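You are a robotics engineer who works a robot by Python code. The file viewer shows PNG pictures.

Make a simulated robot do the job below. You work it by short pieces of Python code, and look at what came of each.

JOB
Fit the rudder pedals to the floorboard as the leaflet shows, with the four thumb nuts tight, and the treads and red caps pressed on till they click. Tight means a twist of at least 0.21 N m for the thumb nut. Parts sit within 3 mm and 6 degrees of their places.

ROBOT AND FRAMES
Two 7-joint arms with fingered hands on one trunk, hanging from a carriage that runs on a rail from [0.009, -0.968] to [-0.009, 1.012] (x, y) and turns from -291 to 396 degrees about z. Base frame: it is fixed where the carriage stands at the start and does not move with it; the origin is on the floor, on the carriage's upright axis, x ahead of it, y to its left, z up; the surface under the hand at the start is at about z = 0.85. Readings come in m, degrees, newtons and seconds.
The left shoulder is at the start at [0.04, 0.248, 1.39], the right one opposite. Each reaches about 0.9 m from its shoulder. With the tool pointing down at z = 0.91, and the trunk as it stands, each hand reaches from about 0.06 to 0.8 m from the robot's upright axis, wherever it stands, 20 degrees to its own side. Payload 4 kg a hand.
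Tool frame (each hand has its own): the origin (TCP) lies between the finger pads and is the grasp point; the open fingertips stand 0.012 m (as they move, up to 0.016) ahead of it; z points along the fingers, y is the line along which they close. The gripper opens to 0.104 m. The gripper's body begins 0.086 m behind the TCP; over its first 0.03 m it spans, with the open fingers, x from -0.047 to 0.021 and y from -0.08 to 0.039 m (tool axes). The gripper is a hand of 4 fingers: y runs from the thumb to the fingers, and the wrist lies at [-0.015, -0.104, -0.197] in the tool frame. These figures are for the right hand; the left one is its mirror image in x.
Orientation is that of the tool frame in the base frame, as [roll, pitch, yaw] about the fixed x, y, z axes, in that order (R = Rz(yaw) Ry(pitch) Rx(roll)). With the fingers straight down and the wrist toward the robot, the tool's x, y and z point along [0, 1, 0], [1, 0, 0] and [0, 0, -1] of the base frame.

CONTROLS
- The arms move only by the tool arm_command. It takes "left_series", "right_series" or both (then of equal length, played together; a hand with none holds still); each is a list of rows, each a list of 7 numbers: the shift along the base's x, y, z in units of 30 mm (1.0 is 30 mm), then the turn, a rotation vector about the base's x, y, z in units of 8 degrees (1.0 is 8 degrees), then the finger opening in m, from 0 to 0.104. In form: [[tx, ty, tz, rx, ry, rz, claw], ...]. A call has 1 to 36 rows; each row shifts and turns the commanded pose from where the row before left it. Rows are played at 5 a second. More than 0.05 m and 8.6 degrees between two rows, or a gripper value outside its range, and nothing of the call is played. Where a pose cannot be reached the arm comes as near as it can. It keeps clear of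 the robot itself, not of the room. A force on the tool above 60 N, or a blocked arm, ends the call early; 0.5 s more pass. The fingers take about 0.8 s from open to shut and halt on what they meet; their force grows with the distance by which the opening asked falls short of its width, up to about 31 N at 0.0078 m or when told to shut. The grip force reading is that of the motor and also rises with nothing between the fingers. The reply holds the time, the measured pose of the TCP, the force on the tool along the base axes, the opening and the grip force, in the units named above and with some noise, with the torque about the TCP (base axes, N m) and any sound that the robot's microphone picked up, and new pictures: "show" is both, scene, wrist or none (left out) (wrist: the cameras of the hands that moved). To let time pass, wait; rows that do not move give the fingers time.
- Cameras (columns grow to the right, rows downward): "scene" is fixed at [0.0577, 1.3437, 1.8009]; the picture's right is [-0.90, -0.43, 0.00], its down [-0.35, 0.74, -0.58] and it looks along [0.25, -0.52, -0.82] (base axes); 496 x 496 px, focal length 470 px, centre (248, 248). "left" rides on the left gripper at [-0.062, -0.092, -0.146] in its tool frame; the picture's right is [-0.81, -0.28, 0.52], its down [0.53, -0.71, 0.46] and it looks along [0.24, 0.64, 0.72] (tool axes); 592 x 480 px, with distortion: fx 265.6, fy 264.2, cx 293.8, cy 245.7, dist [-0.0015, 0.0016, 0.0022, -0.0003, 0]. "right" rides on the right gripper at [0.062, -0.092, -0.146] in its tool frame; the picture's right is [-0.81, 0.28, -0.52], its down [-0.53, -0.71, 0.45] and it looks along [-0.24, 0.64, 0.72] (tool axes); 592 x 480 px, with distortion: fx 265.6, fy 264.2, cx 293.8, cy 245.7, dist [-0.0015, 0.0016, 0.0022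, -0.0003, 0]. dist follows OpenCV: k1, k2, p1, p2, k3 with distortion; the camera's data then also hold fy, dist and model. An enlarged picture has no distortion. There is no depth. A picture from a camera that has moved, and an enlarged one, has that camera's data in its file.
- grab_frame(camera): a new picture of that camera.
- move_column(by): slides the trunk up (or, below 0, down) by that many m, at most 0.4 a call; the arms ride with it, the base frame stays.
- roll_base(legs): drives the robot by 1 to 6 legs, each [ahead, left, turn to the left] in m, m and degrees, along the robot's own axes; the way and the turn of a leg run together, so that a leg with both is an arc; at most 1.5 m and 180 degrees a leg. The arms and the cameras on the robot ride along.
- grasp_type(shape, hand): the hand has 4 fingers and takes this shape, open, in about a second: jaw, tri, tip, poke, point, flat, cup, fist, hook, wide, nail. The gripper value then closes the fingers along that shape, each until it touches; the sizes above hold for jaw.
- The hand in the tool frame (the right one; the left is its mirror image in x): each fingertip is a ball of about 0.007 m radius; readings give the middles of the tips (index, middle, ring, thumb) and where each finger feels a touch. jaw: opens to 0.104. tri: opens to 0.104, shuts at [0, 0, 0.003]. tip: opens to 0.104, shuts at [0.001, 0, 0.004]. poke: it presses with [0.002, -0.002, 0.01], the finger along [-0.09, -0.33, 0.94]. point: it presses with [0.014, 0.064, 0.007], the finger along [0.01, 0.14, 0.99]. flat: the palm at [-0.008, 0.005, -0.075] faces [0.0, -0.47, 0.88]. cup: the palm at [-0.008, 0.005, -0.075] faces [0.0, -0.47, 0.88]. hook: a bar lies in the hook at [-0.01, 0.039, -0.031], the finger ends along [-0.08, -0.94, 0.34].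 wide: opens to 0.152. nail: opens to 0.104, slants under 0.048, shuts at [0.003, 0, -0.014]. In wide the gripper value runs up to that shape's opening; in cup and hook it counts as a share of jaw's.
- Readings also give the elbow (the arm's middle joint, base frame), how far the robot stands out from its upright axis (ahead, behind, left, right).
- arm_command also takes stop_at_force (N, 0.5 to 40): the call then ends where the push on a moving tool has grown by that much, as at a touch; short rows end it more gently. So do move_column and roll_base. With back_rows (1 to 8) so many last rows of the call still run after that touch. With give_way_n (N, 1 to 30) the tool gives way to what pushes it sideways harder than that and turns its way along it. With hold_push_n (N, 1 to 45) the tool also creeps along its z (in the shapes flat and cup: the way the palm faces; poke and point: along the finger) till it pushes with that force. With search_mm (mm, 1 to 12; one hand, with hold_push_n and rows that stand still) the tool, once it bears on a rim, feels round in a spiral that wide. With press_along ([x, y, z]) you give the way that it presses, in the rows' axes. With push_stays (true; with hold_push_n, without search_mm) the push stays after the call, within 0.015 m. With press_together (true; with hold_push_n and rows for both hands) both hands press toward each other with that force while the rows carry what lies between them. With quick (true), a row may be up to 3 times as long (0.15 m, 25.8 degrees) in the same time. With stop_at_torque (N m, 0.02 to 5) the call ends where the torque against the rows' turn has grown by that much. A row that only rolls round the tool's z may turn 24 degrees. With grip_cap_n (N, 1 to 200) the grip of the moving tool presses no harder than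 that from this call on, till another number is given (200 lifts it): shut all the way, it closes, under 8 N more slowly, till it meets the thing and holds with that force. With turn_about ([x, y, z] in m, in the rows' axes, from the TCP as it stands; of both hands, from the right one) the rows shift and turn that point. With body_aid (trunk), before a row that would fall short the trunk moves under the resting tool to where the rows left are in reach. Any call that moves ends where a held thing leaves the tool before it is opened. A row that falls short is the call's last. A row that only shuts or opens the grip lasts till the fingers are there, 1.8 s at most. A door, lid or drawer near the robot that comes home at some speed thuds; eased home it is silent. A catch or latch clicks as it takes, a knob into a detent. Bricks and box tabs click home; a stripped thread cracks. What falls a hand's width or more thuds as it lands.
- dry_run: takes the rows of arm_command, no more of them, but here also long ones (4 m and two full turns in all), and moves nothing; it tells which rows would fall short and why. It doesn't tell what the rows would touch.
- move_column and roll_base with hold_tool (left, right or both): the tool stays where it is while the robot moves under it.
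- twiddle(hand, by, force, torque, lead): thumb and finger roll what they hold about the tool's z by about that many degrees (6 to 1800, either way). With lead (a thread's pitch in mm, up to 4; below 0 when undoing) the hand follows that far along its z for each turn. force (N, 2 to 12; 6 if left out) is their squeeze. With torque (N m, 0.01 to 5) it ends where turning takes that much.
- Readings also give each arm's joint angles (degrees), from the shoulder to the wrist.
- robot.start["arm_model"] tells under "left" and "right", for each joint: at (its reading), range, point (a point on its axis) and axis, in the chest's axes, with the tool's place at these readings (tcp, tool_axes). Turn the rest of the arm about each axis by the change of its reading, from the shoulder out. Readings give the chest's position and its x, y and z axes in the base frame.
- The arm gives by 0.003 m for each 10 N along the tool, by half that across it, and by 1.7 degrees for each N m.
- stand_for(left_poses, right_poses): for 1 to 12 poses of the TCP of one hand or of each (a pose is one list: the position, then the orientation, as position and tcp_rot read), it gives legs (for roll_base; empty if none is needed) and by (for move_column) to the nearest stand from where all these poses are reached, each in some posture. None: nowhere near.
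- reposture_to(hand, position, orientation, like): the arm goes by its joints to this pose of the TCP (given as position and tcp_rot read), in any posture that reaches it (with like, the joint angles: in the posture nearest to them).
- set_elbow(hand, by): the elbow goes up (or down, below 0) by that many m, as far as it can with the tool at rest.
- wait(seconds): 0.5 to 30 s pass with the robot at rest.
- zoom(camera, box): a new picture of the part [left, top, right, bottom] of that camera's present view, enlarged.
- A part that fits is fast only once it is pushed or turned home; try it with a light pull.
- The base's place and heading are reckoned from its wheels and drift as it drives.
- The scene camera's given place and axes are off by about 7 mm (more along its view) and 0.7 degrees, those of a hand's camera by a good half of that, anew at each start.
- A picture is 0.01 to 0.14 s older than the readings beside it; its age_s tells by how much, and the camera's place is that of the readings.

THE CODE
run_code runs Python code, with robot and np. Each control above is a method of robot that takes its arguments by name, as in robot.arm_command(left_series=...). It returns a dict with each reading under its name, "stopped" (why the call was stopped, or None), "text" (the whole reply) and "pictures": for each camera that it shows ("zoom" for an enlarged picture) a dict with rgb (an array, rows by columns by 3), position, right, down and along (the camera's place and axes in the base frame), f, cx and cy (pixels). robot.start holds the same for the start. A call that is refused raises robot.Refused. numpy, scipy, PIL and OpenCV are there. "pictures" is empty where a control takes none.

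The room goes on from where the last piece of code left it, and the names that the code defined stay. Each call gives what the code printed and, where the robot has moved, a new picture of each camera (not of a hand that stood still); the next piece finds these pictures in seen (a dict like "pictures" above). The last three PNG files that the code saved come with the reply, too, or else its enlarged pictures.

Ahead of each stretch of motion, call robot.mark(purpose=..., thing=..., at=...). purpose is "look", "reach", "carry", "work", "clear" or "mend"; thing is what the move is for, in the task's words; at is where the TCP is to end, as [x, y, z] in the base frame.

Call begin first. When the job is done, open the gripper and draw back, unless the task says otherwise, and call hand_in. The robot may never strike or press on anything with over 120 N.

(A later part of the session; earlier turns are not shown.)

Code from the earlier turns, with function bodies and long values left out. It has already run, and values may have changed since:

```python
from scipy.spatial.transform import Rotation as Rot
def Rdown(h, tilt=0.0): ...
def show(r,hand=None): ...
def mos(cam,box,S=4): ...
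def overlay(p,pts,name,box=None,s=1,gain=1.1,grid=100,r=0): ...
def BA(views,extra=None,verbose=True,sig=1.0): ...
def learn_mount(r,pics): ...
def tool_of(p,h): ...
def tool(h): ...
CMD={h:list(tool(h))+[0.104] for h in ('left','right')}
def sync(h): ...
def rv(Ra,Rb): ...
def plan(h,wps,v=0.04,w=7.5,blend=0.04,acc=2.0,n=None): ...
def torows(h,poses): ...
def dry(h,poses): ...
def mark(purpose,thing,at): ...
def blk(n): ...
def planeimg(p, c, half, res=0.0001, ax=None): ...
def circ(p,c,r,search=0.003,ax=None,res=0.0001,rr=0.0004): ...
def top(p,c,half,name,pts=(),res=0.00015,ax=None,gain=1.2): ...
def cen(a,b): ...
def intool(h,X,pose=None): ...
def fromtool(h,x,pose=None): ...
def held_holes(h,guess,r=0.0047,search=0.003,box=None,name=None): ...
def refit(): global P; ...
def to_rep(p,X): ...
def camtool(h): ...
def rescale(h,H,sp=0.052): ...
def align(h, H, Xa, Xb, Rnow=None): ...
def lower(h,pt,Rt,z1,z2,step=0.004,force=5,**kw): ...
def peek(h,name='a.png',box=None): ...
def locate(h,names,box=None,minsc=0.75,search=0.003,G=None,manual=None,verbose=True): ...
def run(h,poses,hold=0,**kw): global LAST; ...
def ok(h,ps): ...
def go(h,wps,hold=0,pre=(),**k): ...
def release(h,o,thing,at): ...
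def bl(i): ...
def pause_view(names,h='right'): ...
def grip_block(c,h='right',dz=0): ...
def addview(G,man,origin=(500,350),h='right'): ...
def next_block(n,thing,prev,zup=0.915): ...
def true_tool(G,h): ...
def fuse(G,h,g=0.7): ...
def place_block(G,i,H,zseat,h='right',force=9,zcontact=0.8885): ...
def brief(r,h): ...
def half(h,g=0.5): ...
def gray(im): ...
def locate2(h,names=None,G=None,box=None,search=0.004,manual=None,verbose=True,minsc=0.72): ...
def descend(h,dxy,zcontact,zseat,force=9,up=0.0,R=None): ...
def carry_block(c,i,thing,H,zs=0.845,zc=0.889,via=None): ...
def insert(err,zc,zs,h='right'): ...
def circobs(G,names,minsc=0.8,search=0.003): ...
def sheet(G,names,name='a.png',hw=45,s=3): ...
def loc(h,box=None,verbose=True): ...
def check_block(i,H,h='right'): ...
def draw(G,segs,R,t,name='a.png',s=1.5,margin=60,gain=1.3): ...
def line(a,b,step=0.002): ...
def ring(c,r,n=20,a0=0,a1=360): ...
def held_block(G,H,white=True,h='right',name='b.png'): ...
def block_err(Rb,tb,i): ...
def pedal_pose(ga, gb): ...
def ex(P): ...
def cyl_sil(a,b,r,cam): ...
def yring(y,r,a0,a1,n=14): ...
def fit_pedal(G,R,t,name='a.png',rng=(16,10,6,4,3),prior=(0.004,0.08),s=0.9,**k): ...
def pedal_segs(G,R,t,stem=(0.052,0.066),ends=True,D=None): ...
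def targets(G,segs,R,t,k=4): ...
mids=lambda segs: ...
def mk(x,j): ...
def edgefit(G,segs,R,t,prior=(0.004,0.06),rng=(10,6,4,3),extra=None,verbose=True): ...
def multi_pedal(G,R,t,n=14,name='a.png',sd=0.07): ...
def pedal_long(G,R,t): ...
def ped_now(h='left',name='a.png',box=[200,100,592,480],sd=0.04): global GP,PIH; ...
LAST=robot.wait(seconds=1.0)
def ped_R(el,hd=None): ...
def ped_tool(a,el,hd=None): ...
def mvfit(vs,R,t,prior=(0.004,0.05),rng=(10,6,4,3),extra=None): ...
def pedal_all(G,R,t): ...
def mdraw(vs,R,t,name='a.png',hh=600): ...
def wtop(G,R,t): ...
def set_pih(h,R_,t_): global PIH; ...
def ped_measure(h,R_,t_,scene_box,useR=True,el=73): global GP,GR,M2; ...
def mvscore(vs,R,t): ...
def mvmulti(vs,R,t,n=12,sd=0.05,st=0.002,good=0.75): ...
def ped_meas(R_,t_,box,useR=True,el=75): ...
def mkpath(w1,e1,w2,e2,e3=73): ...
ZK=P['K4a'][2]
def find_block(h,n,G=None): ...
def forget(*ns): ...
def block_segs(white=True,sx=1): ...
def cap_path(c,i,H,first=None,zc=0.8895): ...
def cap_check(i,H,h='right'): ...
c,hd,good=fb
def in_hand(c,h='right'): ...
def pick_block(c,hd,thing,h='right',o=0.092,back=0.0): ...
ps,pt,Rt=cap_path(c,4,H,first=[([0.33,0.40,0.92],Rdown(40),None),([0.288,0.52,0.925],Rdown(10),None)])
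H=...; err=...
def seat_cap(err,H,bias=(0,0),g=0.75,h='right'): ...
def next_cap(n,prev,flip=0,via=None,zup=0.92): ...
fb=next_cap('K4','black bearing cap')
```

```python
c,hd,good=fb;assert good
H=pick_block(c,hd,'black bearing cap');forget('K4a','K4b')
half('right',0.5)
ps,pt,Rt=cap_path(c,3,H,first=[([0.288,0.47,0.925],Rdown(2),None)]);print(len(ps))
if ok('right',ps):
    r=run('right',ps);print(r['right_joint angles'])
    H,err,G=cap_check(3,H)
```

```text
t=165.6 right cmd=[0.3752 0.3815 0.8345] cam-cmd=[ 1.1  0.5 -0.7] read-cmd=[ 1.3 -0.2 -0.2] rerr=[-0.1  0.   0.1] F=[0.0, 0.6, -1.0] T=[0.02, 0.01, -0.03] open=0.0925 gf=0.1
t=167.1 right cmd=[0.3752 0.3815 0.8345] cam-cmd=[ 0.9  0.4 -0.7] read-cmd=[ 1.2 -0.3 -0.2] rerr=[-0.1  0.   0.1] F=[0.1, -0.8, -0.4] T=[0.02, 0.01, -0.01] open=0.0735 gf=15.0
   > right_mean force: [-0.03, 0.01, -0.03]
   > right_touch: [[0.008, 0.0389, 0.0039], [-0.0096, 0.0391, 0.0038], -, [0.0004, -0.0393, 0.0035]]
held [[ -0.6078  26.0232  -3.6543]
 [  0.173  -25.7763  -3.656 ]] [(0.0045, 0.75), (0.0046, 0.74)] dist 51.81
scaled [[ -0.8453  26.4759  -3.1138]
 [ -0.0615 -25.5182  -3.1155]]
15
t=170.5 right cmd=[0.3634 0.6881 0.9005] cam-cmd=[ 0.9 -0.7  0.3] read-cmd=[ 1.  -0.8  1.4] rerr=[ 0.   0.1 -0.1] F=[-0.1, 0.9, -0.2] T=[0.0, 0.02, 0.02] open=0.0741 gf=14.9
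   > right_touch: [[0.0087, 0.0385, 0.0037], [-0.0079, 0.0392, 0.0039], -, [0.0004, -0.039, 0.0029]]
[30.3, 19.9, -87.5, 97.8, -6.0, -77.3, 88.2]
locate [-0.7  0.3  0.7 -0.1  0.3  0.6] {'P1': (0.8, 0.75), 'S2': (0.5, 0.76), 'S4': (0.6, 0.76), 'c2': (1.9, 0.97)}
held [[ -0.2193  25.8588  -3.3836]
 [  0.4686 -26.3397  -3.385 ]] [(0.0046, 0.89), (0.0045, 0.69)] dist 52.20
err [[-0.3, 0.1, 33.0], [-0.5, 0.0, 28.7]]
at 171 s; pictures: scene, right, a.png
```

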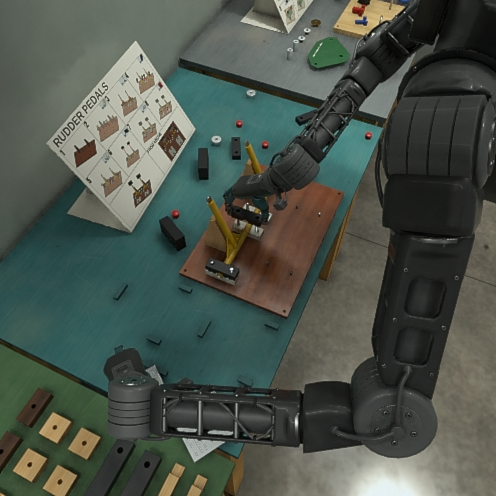

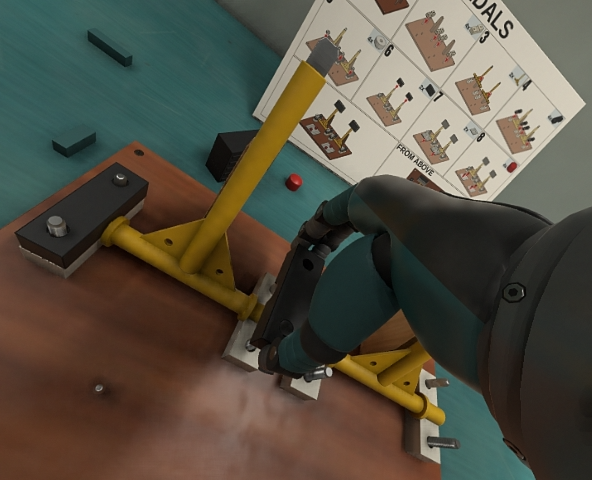

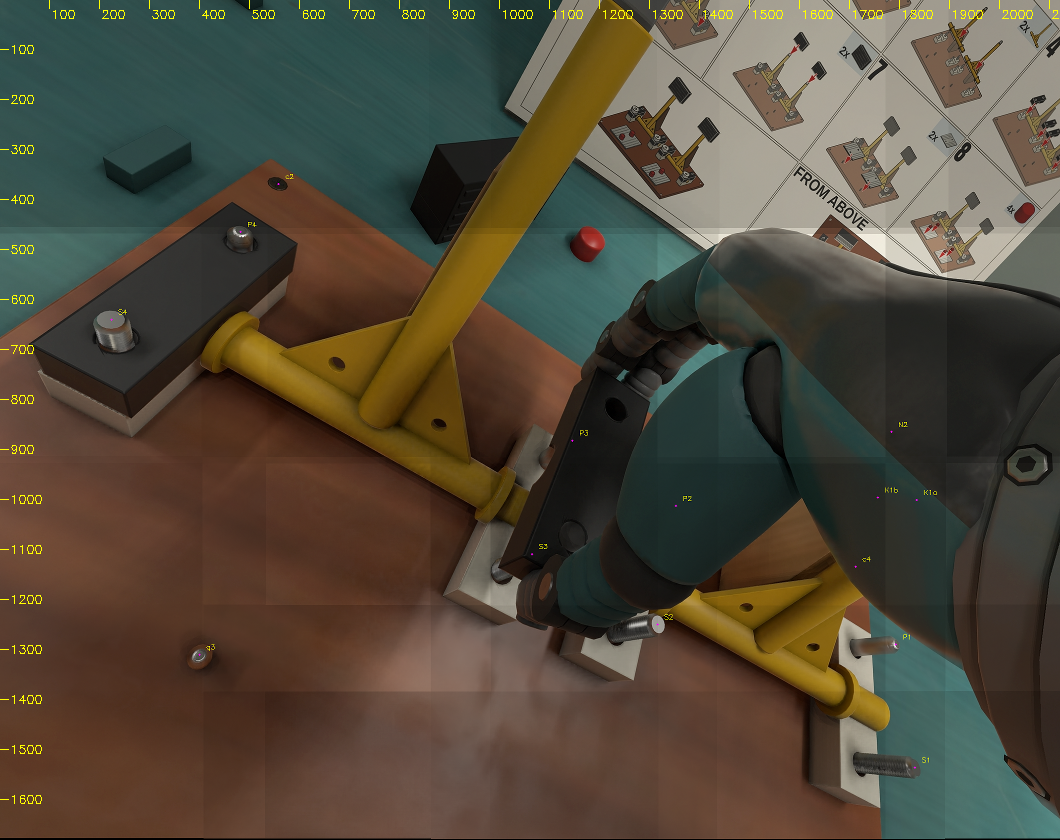

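```python
print(seat_cap(err,H,bias=(-0.0005,-0.0007)))
```

```text
t=173.9 right cmd=[0.3632 0.6874 0.8704] cam-cmd=[ 1.2  0.9 -0. ] read-cmd=[0.7 1.4 0.2] rerr=[-0.   0.1 -0.1] F=[1.3, 0.7, 0.3] T=[0.04, 0.02, -0.03] open=0.0733 gf=15.2
   > right_touch: [[0.0084, 0.0381, 0.0045], [-0.0081, 0.0383, 0.0041], -, [0.0005, -0.0401, 0.0024]]
   > stopped in row 14 (right hand): the force on the tool changed by as much as was asked; the commanded pose now lies on the row's line, as far along as the tool got
contact 0.8897540820902036 seat 0.8627540820902035 now 0.8704362114415077
0.00768212935130419
at 174 s; pictures: scene, right, a.png
```

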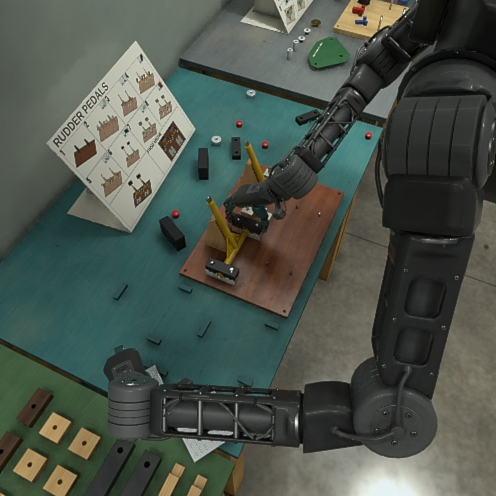

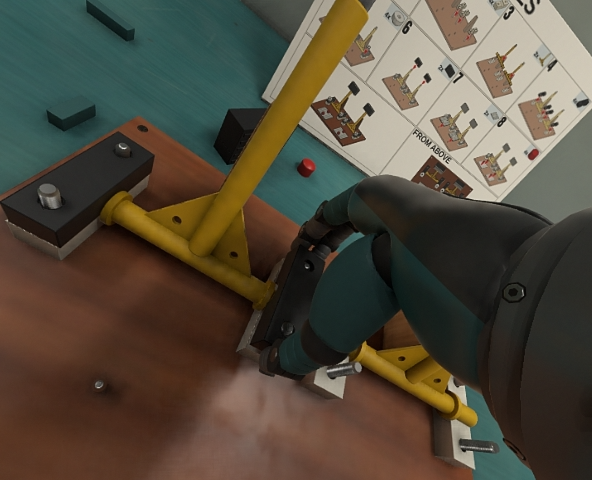

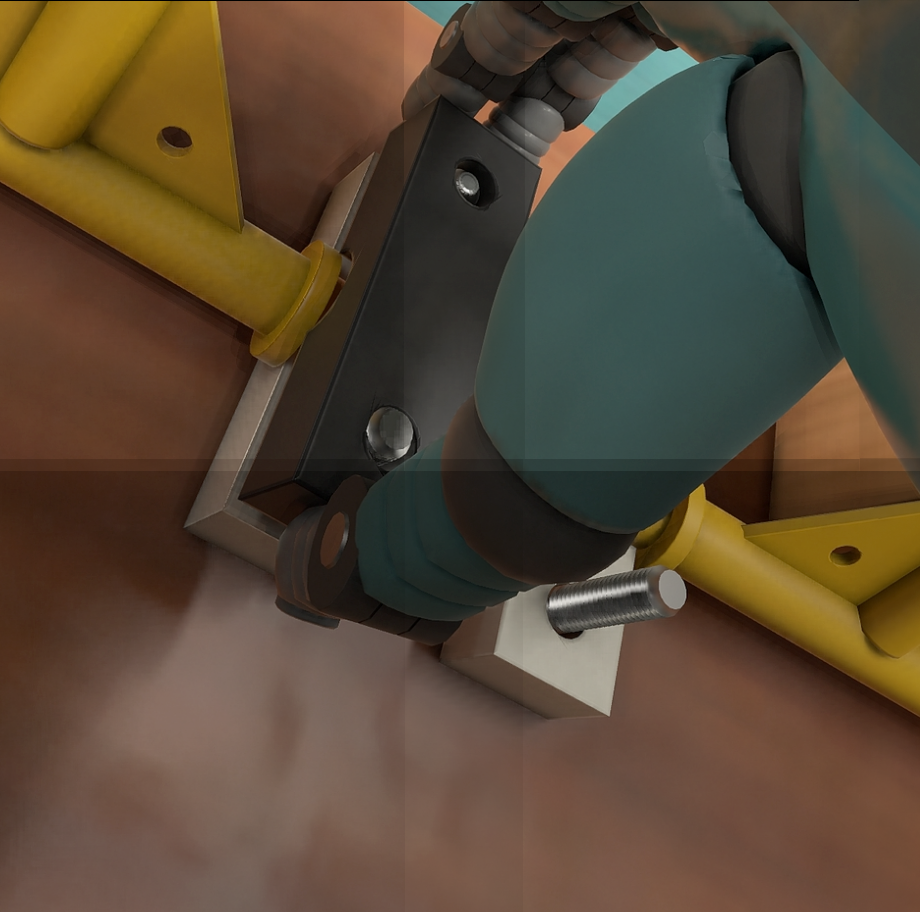

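```python
p,R,o=CMD['right'];mark('carry','black bearing cap',[p[0],p[1]-0.002,0.8635])
q=p+[0,-0.003,0.001]
r=run('right',[(p+[0,-0.0015,0.001],R,o),(q,R,o)])
r=run('right',[(np.r_[q[:2],z],R,o) for z in (0.870,0.868,0.866,0.864,0.8625,0.861)],stop_at_force=6);G=peek('right')
```

```text
t=174.7 right cmd=[0.3632 0.6844 0.8714] cam-cmd=[0.5 3.4 0.8] read-cmd=[-0.2  1.6  0.8] rerr=[ 0.1 -0.   0.1] F=[1.6, 2.6, -1.0] T=[-0.05, 0.02, -0.03] open=0.0733 gf=15.2
   > right_touch: [[0.0082, 0.0383, 0.0038], [-0.0082, 0.0381, 0.0045], -, [0.0013, -0.0392, 0.0026]]
t=176.8 right cmd=[0.3632 0.6844 0.864 ] cam-cmd=[ 0.7  3.3 -0. ] read-cmd=[ 1.1  2.6 -1. ] rerr=[-0. -0.  0.] F=[1.1, 2.7, 0.8] T=[-0.01, 0.04, 0.03] open=0.0731 gf=15.0
   > right_touch: [[0.0087, 0.0391, 0.0042], [-0.0086, 0.0381, 0.0046], -, [0.0005, -0.04, 0.0028]]
   > stopped in row 6 (right hand): the force on the tool changed by as much as was asked; the commanded pose now lies on the row's line, as far along as the tool got
at 177 s; pictures: scene, right, a.png
```

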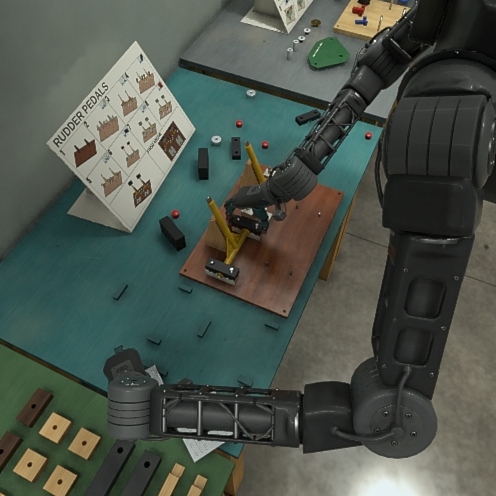

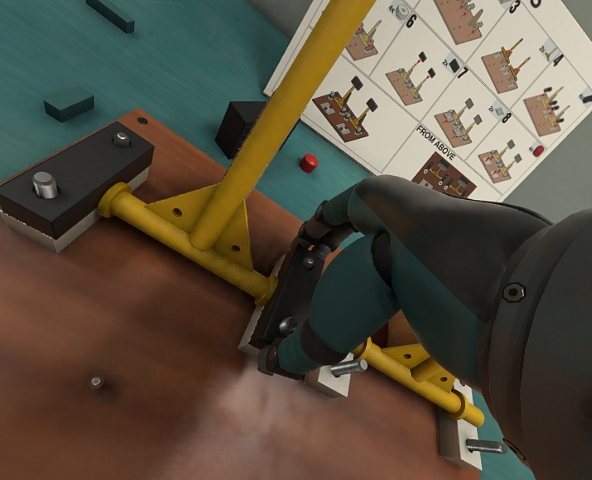

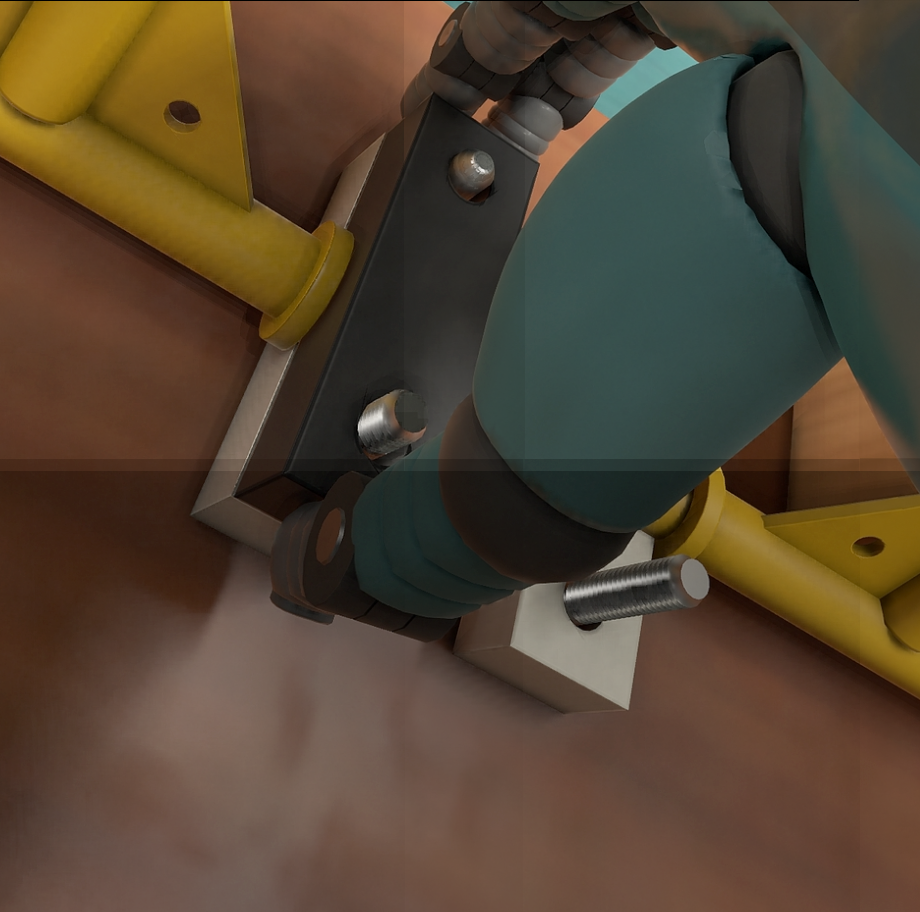

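```python
fb=next_cap('K3','black bearing cap');print(fb)
```

```text
t=178.1 right cmd=[0.3632 0.6844 0.864 ] cam-cmd=[ 0.  -0.4 -0.5] read-cmd=[ 0.1  0.7 -1.1] rerr=[-0.   0.  -0.1] F=[-0.1, 0.0, 0.0] T=[0.01, -0.04, 0.03] open=0.0928 gf=0.1
   > right_mean force: [0.14, 0.81, 0.51]
t=182.5 right cmd=[0.3847 0.2001 0.87  ] cam-cmd=[-0.8  1.3 -1.1] read-cmd=[ 0.8  0.9 -0.9] rerr=[ 0.1 -0.1  0.2] F=[-0.5, 0.5, -0.1] T=[0.01, 0.0, -0.01] open=0.0928 gf=0.1
[64.5, 67.6, -127.6, 73.8, 4.6, 27.9, 52.2]
K3 (array([0.3999, 0.2218, 0.8374]), 0.0047, 0.91) (array([0.3698, 0.1794, 0.8374]), 0.0047, 0.9) dist 52.0 shift [0.2 0.6] [0.2 0.5]
(array([0.3849, 0.2006, 0.8374]), np.float64(54.58036783422334), np.True_)
at 183 s; pictures: scene, right, a.png
```

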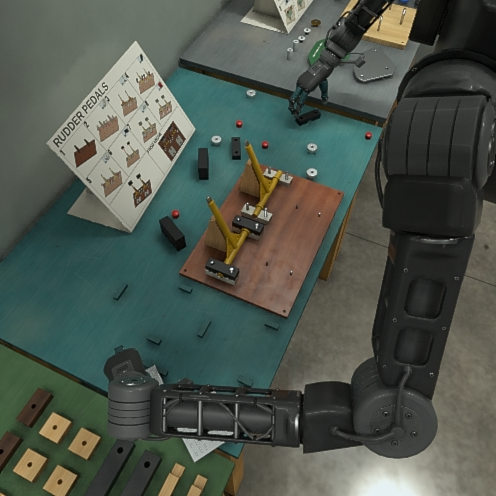

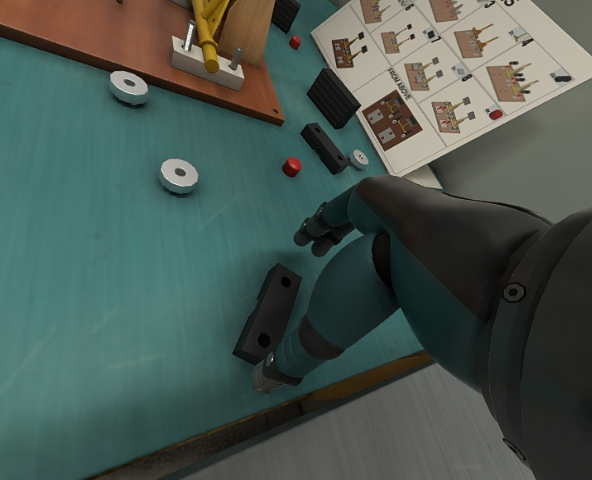

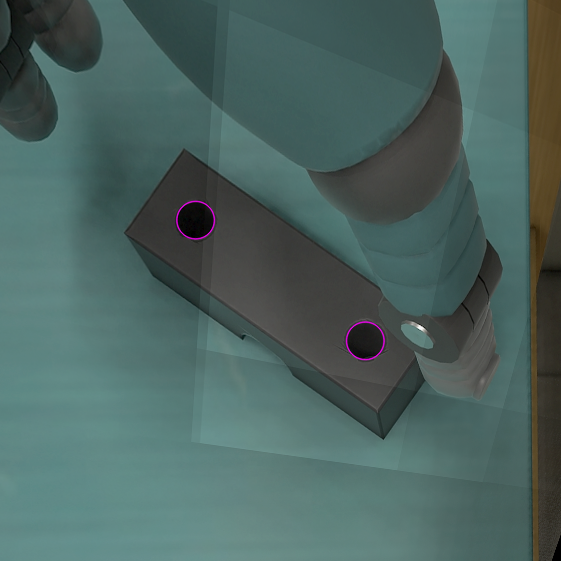

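```python
c,hd,good=fb;assert good
H=pick_block(c,hd,'black bearing cap');forget('K3a','K3b')
half('right',0.5)
ps,pt,Rt=cap_path(c,2,H,first=[([0.288,0.47,0.925],Rdown(4),None)]);print(len(ps))
if ok('right',ps):
    r=run('right',ps);print(r['right_joint angles'])
    H,err,G=cap_check(2,H)
```

```text
t=184.0 right cmd=[0.3849 0.2006 0.8345] cam-cmd=[-1.3  0.1  0.2] read-cmd=[-0.1 -0.4  1.2] rerr=[ 0.2 -0.1  0. ] F=[-1.0, 0.4, -0.6] T=[-0.01, -0.04, -0.02] open=0.0928 gf=0.0
t=185.3 right cmd=[0.3849 0.2006 0.8345] cam-cmd=[-1.5  0.1  0. ] read-cmd=[-0.3 -0.5  1. ] rerr=[ 0.2 -0.1  0. ] F=[-1.0, -1.0, 0.6] T=[-0.06, 0.03, -0.01] open=0.0767 gf=14.8
   > right_mean force: [0.05, -0.05, -0.13]
   > right_touch: [[0.0085, 0.0375, 0.004], [-0.0089, 0.0383, 0.0037], -, [-0.0003, -0.0394, 0.0034]]
held [[ -0.124   24.6163  -2.9052]
 [ -0.0082 -27.2206  -2.9047]] [(0.0046, 0.77), (0.0046, 0.86)] dist 51.84
scaled [[ -0.3214  24.9905  -2.4508]
 [ -0.2052 -27.0093  -2.4503]]
18
t=189.6 right cmd=[0.3652 0.6319 0.9005] cam-cmd=[ 1.   0.9 -0.5] read-cmd=[ 0.7  1.2 -0.9] rerr=[0.  0.2 0.1] F=[1.2, 0.1, 0.5] T=[0.0, 0.02, -0.02] open=0.0734 gf=15.0
   > right_touch: [[0.009, 0.0389, 0.0044], [-0.008, 0.039, 0.0033], -, [0.0004, -0.039, 0.0032]]
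[31.3, 28.9, -88.4, 103.4, -4.9, -74.1, 89.5]
locate [-0.4 -0.7 -0.8  0.8 -0.6 -0. ] {'P1': (0.8, 0.82), 'P3': (0.6, 0.78), 'S1': (0.6, 0.82), 'c2': (0.2, 0.95), 'c4': (0.1, 0.92)}
held [[ -0.0301  25.4058  -2.6802]
 [ -0.1178 -26.215   -2.6808]] [(0.0046, 0.86), (0.0046, 0.69)] dist 51.62
err [[1.3, 0.5, 29.9], [1.6, 0.2, 26.0]]
at 190 s; pictures: scene, right, a.png
```

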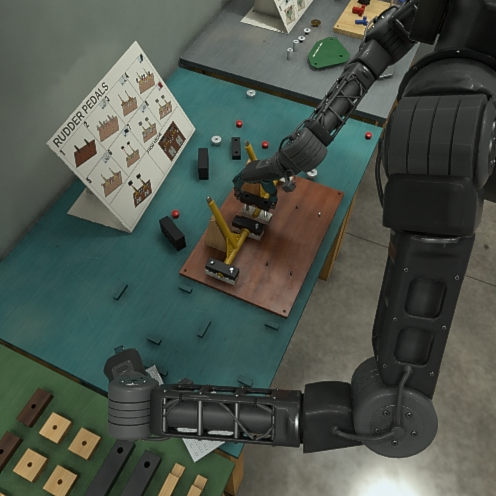

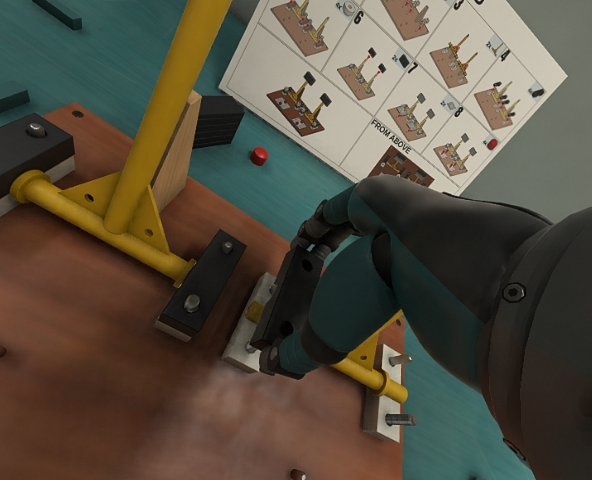

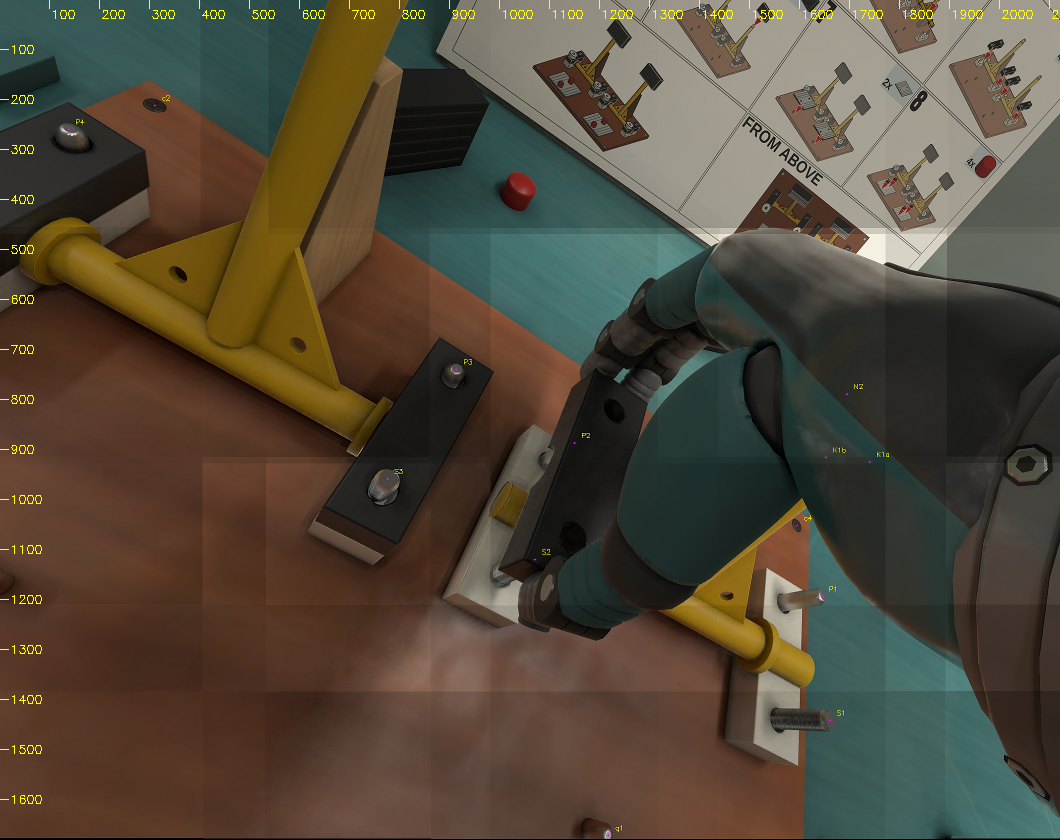

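```python
def seat_cap(err,H,bias=(0,0),away=0.0,g=0.8,h='right'):
    e=err.mean(0);yaw=-(err[0][1]-err[1][1])/0.052
    p0,R0_,o=CMD[h];R=Rot.from_rotvec([0,0,yaw*0.7]).as_matrix()@R0_
    zc=p0[2]-(err[1][2]-0.018);zs=zc-0.027;q=p0[:2]-e[:2]*g+bias
    zz=list(np.arange(p0[2]-0.001,zc-0.009,-0.002));zz+=list(np.linspace(zz[-1],zs-0.002,7)[1:])
    ps=[(np.r_[q[0],q[1]+away*np.clip((zc-0.008-z)/0.007,0,1),z],R,o) for z in zz]
    r=run(h,ps,stop_at_force=7);peek(h)
    z=r[h+'_position'][2];print('contact',zc,'seat',zs,'now',z)
    if r['stopped'] and z>zc-0.0075:
        p,R,o=CMD[h];r=run(h,[(p,R,o)]*3,hold_push_n=7,search_mm=3);peek(h);z=r[h+'_position'][2]
    return z-zs
print(seat_cap(err,H,bias=(-0.0003,0.0002),away=0.002))
```

```text
t=192.9 right cmd=[0.3638 0.6338 0.8635] cam-cmd=[0.9 0.6 1.1] read-cmd=[-0.6  0.6  2.5] rerr=[0.  0.  0.1] F=[-0.1, -2.6, 4.8] T=[0.01, 0.0, 0.03] open=0.0762 gf=14.8
   > right_touch: [[0.0094, 0.0382, 0.0052], [-0.0096, 0.0393, 0.0039], -, [0.0, -0.0388, 0.0023]]
contact 0.8925497905512055 seat 0.8655497905512055 now 0.866
0.00045020944879448077
at 193 s; pictures: scene, right, a.png
```

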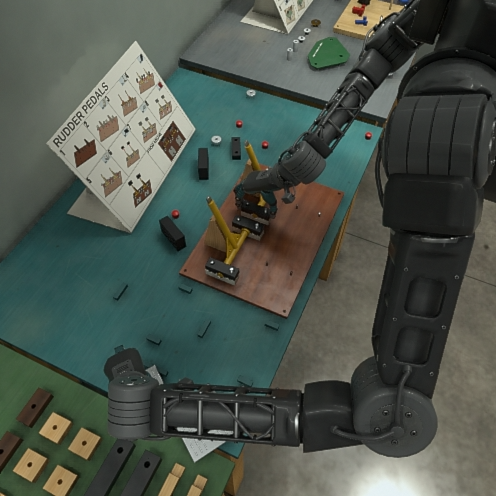

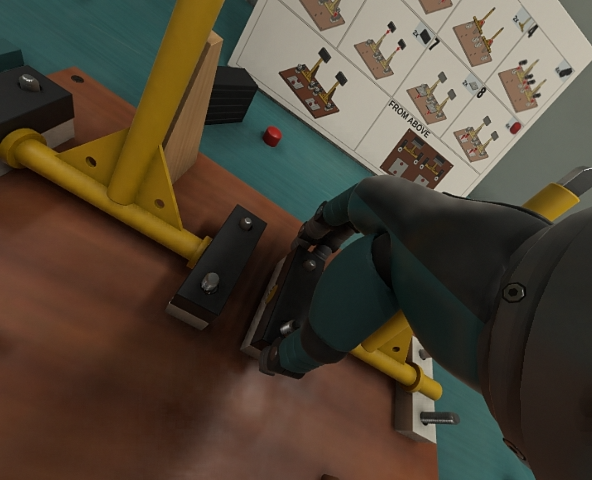

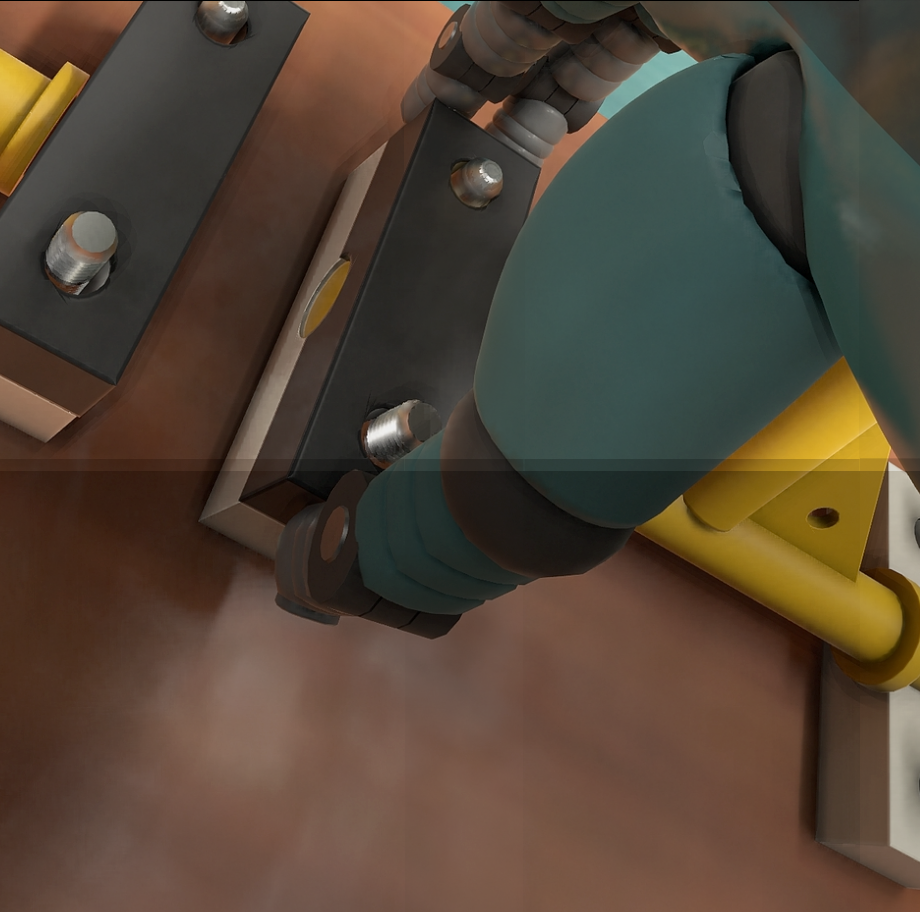

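```python
p=CMD['right'][0].copy()
release('right',0.092,'black bearing cap',[p[0],p[1],0.92]);half('right',0.8)
c,hd=blk('K1');hd+=180;print(c,hd)
mark('reach','black bearing cap',[c[0],c[1],0.8345])
wp=[([p[0],p[1],0.92],None,None),([0.286,p[1]-0.003,0.925],None,None),([0.29,0.46,0.925],Rdown(25),None),([0.43,0.39,0.92],Rdown(85),None),([c[0],c[1],0.91],Rdown(hd),None),([c[0],c[1],0.870],None,None)]
ps=plan('right',wp,blend=0.04);print(len(ps))
if ok('right',ps):
    r=run('right',ps,hold=1);print(r['right_joint angles']);fb=find_block('right','K1');print(fb)
```

```text
t=195.0 right cmd=[0.3638 0.6338 0.8635] cam-cmd=[0.8 1.  1.4] read-cmd=[-0.7  1.   2.7] rerr=[0.  0.  0.1] F=[0.0, 0.2, 0.9] T=[-0.03, 0.03, 0.03] open=0.0934 gf=0.0
   > right_mean force: [0.23, -0.56, 0.25]
[0.5267 0.4214 0.8373] 117.94501323364881
23
t=201.7 right cmd=[0.5267 0.4214 0.87  ] cam-cmd=[-2.  -0.9 -2.4] read-cmd=[-2.8 -2.2 -2.6] rerr=[ 0.  -0.2  0.1] F=[0.4, -0.1, -0.3] T=[-0.01, -0.02, -0.01] open=0.0939 gf=0.1
[52.3, 12.8, -66.9, 12.3, 100.7, -79.2, -132.1]
K1 (array([0.5387, 0.3994, 0.8374]), 0.0047, 0.71) (array([0.5147, 0.4454, 0.8374]), 0.0047, 0.85) dist 51.9 shift [-0.1  1. ] [0.2 1. ]
(array([0.5267, 0.4224, 0.8374]), np.float64(-62.34774009347879), np.True_)
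at 202 s; pictures: scene, right, a.png
```

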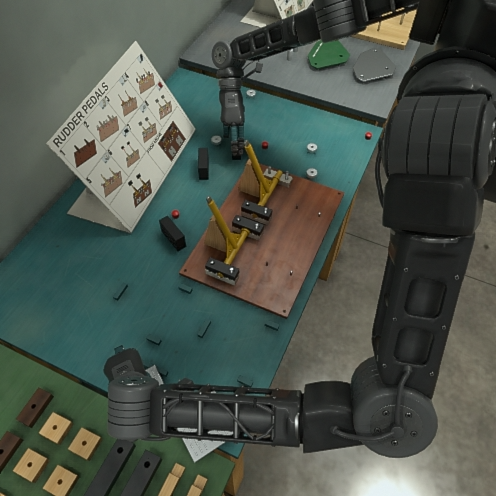

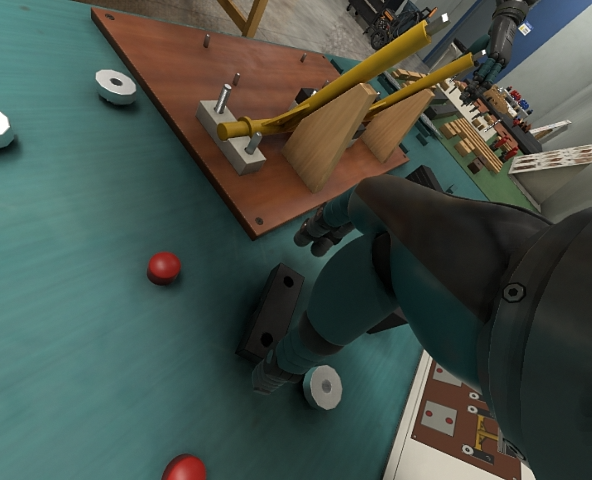

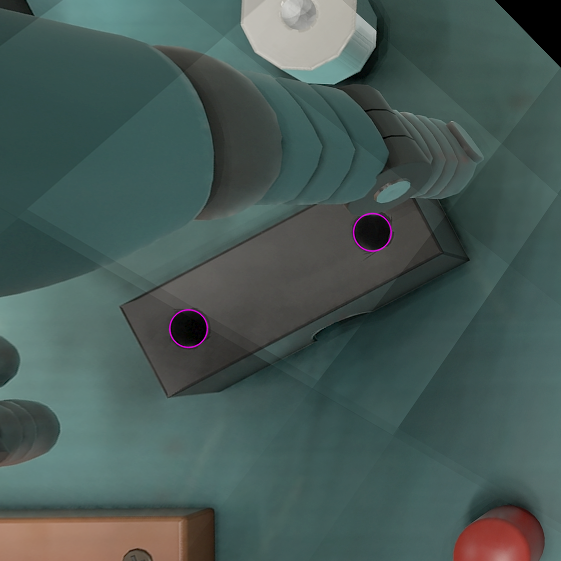

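```python
c,hd,good=fb;assert good
H=pick_block(c,hd+180,'black bearing cap');forget('K1a','K1b');print(LAST['chest position'],LAST['right_joint angles'])
half('right',0.5)
ps,pt,Rt=cap_path(c,1,H,first=[([0.44,0.40,0.92],Rdown(70),None),([0.365,0.43,0.925],Rdown(15),None)]);print(len(ps))
if ok('right',ps):
    r=run('right',ps);print(r['right_joint angles'])
    H,err,G=cap_check(1,H)
```

```text
DRY: right hand would fall short: row 2, 3, 4 (row 2: the arm is stretched; short by 0.008 m and 0.0 degrees; the last pose is in reach with the trunk moved by -0.15 m; with body_aid the robot looks for a place from which the rows are in reach)
right fingertips at the last pose, as now bent (base frame): [[0.495, 0.465, 0.83], [0.511, 0.473, 0.83], [0.553, 0.428, 0.89], [0.553, 0.375, 0.831]]
Traceback (most recent call last):
  File "code84", line 2, in <module>
    H=pick_block(c,hd+180,'black bearing cap');forget('K1a','K1b');print(LAST['chest position'],LAST['right_joint angles'])
  File "code74", line 8, in pick_block
    r=go(h,[([c[0],c[1],z0-0.012],Rdown(hd),o),([c[0],c[1],0.8345],None,None)],v=0.015,blend=0.01)
  File "code23", line 32, in go
    if not ok(h,ps): raise RuntimeError('not in reach')
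                     ^^^^^^^^^^^^^^^^^^^^^^^^^^^^^^^^^^
RuntimeError: not in reach
at 202 s; pictures: scene
```

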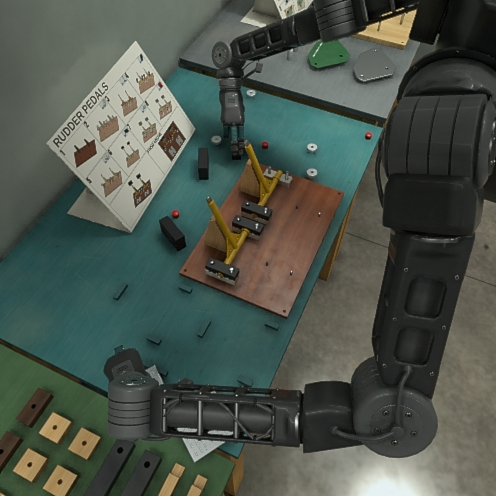

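```python
r=robot.move_column(by=-0.05,hold_tool='both');LAST=r;print(r['stopped'],r['chest position'],r['right_joint angles'])
for h in ('left','right'): print(tool(h)[0]-CMD[h][0]);half(h,1.0)
fb=find_block('right','K1');c,hd,good=fb;assert good
H=pick_block(c,hd+180,'black bearing cap');forget('K1a','K1b');print(LAST['chest position'],LAST['right_joint angles'])
half('right',0.5)
ps,pt,Rt=cap_path(c,1,H,first=[([0.44,0.40,0.92],Rdown(70),None),([0.365,0.43,0.925],Rdown(15),None)]);print(len(ps))
if ok('right',ps):
    r=run('right',ps);print(r['right_joint angles'])
    H,err,G=cap_check(1,H)
```

```text
None [-0.0074, 0.6627, 1.4054] [50.8, 27.7, -69.4, 41.8, 102.3, -78.6, -116.4]
[-0.0002  0.0005  0.0005]
[-0.0006  0.0008  0.0002]
K1 (array([0.538 , 0.4003, 0.8374]), 0.0048, 0.91) (array([0.5137, 0.4465, 0.8374]), 0.0047, 0.94) dist 52.2 shift [-0.8  1.9] [-0.8  2.1]
t=205.4 right cmd=[0.5259 0.4234 0.8345] cam-cmd=[-2.   1.4 -0.3] read-cmd=[-0.5  0.1  0.1] rerr=[0.  0.  0.2] F=[0.1, -0.3, 0.3] T=[0.0, -0.01, 0.0] open=0.0939 gf=0.1
t=206.7 right cmd=[0.5259 0.4234 0.8345] cam-cmd=[-2.   1.  -0.3] read-cmd=[-0.5 -0.3  0. ] rerr=[-0.  -0.   0.2] F=[0.7, 0.9, 0.2] T=[-0.02, 0.0, -0.03] open=0.0792 gf=8.2
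   > right_mean force: [-0.1, -0.15, -0.1]
   > right_touch: [[0.0089, 0.0362, 0.0037], -, -, [0.0004, -0.0419, 0.0007]]
Traceback (most recent call last):
  File "code85", line 4, in <module>
    H=pick_block(c,hd+180,'black bearing cap');forget('K1a','K1b');print(LAST['chest position'],LAST['right_joint angles'])
  File "code74", line 13, in pick_block
    if not 0.069<r[h+'_opening']<0.080 or any(T[k] is None or T[k][2]<0 for k in (0,1,3)): raise RuntimeError('grip')
                                                                                           ^^^^^^^^^^^^^^^^^^^^^^^^^^
RuntimeError: grip
at 207 s; pictures: scene, right, a.png
```

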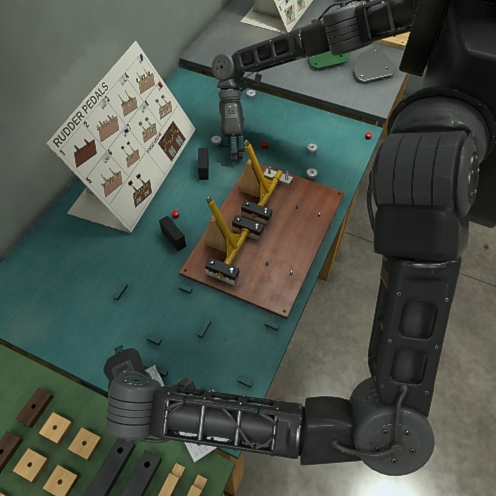

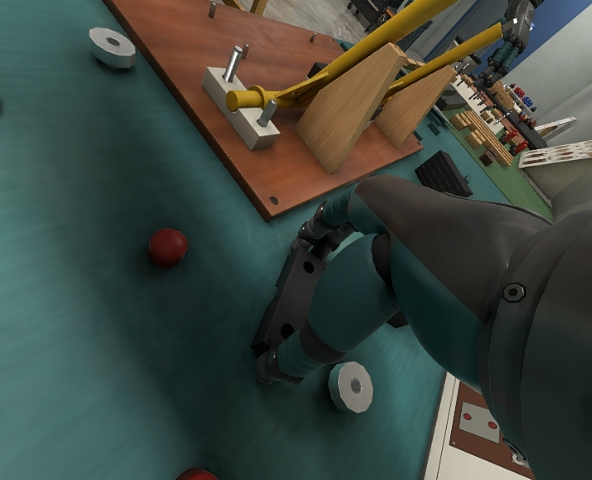

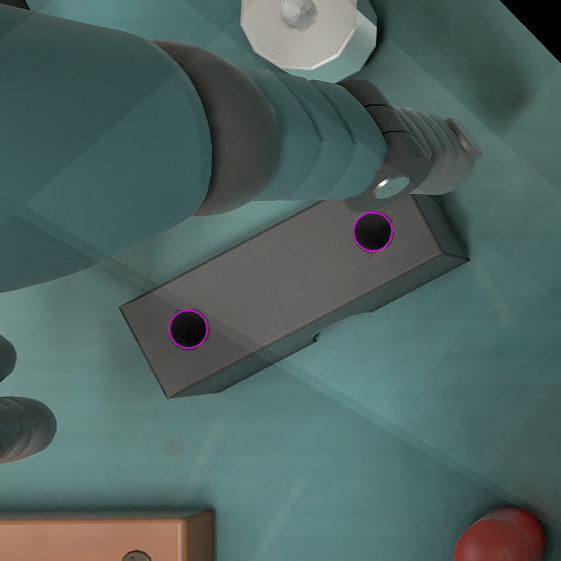

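```python
p,R,_=CMD['right'];r=run('right',[(p,R,0.0)]*2,grip_cap_n=15);print(r['right_fingertips'])
T=r['right_touch'];assert all(T[k] is not None for k in (0,1,3))
H=in_hand(c);forget('K1a','K1b')
half('right',0.5)
ps,pt,Rt=cap_path(c,1,H,first=[([0.44,0.40,0.92],Rdown(70),None),([0.365,0.43,0.925],Rdown(15),None)]);print(len(ps))
if ok('right',ps):
    r=run('right',ps);print(r['right_joint angles'])
    H,err,G=cap_check(1,H)
```

```text
t=207.5 right cmd=[0.5259 0.4234 0.8345] cam-cmd=[-1.8  1.1 -0.3] read-cmd=[-0.5 -0.1  0.1] rerr=[-0.  -0.   0.2] F=[0.4, 0.0, 0.7] T=[-0.01, -0.05, 0.02] open=0.0753 gf=14.6
   > right_mean force: [0.25, 0.23, -0.21]
   > right_touch: [[0.0083, 0.0378, 0.0042], [-0.0077, 0.0373, 0.0044], -, [0.0004, -0.0408, 0.0032]]
[[0.0081, 0.0419, 0.004], [-0.0081, 0.0411, 0.0047], [-0.0255, -0.0074, -0.0621], [-0.0001, -0.0459, 0.0027]]
held [[ -1.6822  25.3291  -3.1941]
 [ -1.0939 -26.9237  -3.194 ]] [(0.0047, 0.9), (0.0047, 0.6)] dist 52.26
scaled [[ -1.3668  24.7428  -3.901 ]
 [ -0.7814 -27.2539  -3.9009]]
21
t=212.1 right cmd=[0.3663 0.489  0.9005] cam-cmd=[ 1.1 -1.5 -1.6] read-cmd=[ 0.9 -0.8 -1. ] rerr=[ 0.1 -0.1 -0. ] F=[0.6, -0.5, -0.8] T=[-0.01, -0.04, 0.02] open=0.0749 gf=14.7
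   > right_touch: [[0.0081, 0.0369, 0.0036], [-0.0091, 0.0365, 0.0036], -, [-0.0002, -0.0413, 0.0021]]
[4.6, 49.4, -54.4, 121.3, -3.9, -64.3, 68.9]
locate [-0.8  1.1  0.3 -1.1  0.4 -0.4] {'P2': (1.2, 0.86), 'P3': (0.4, 0.88), 'q1': (0.2, 0.97), 'N4': (0.4, 0.89), 'N3': (0.5, 0.0)}
held [[ -1.4141  24.4378  -3.548 ]
 [ -0.5412 -26.8819  -3.5467]] [(0.0046, 0.81), (0.0043, 0.45)] dist 51.33
err [[-0.3, -0.5, 30.9], [0.4, -0.2, 26.8]]
at 212 s; pictures: scene, right, a.png
```

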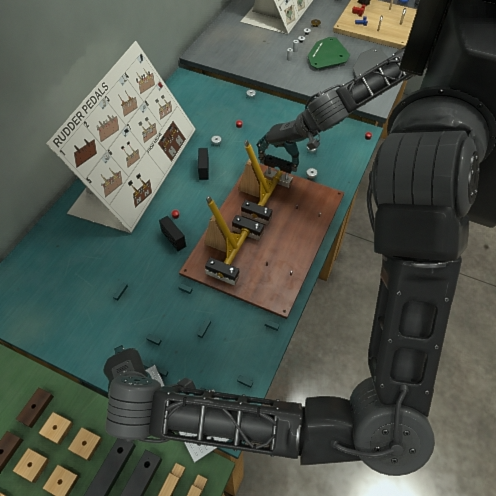

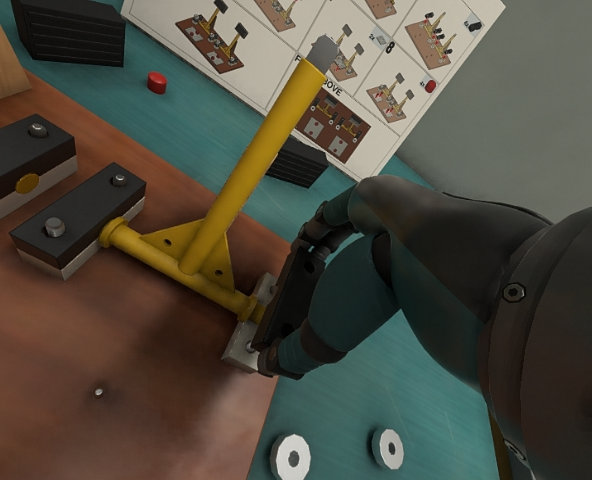

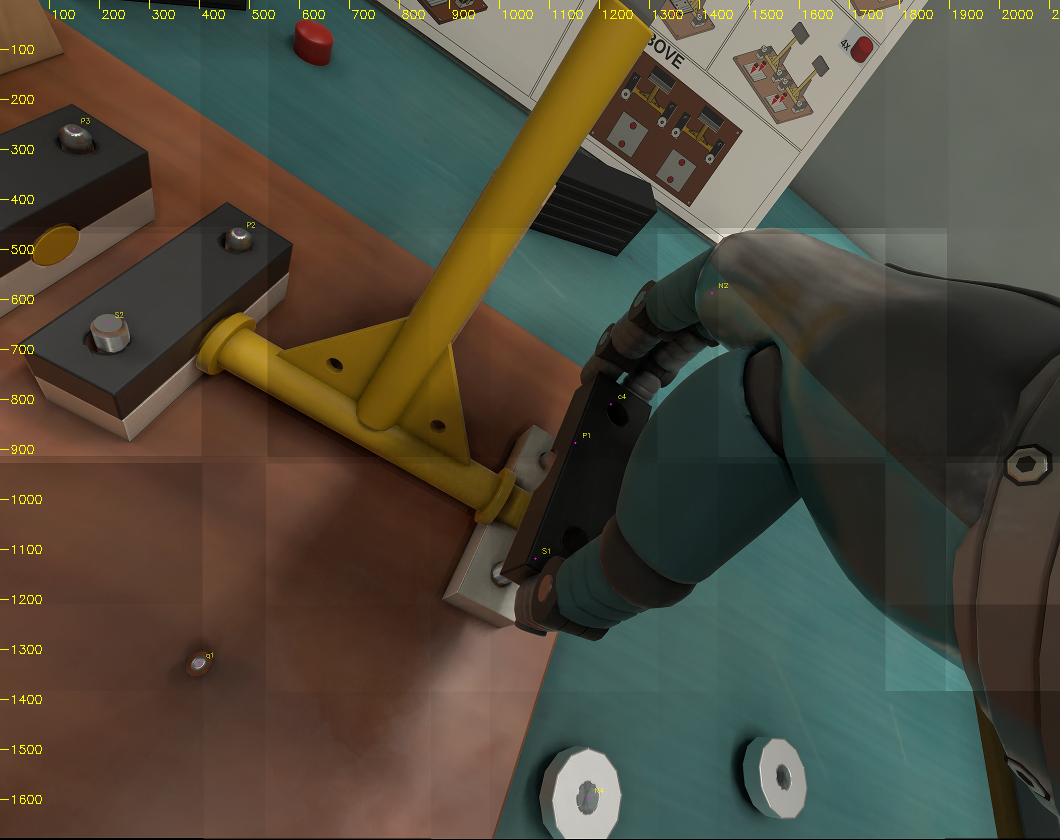

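```python
print(seat_cap(err,H,bias=(-0.0002,-0.0002),away=-0.0022))
```

```text
t=215.4 right cmd=[0.366  0.4869 0.8627] cam-cmd=[ 0.4  0.9 -0.7] read-cmd=[0.8 1.1 0.1] rerr=[ 0.1 -0.1 -0.3] F=[0.7, 2.4, 4.9] T=[0.01, 0.06, 0.0] open=0.0729 gf=15.0
   > right_touch: [[0.0092, 0.0368, 0.0048], [-0.0095, 0.0366, 0.0036], -, [0.0006, -0.0413, 0.003]]
contact 0.8917346663206628 seat 0.8647346663206628 now 0.8628
-0.001934666320662748
at 215 s; pictures: scene, right, a.png
```

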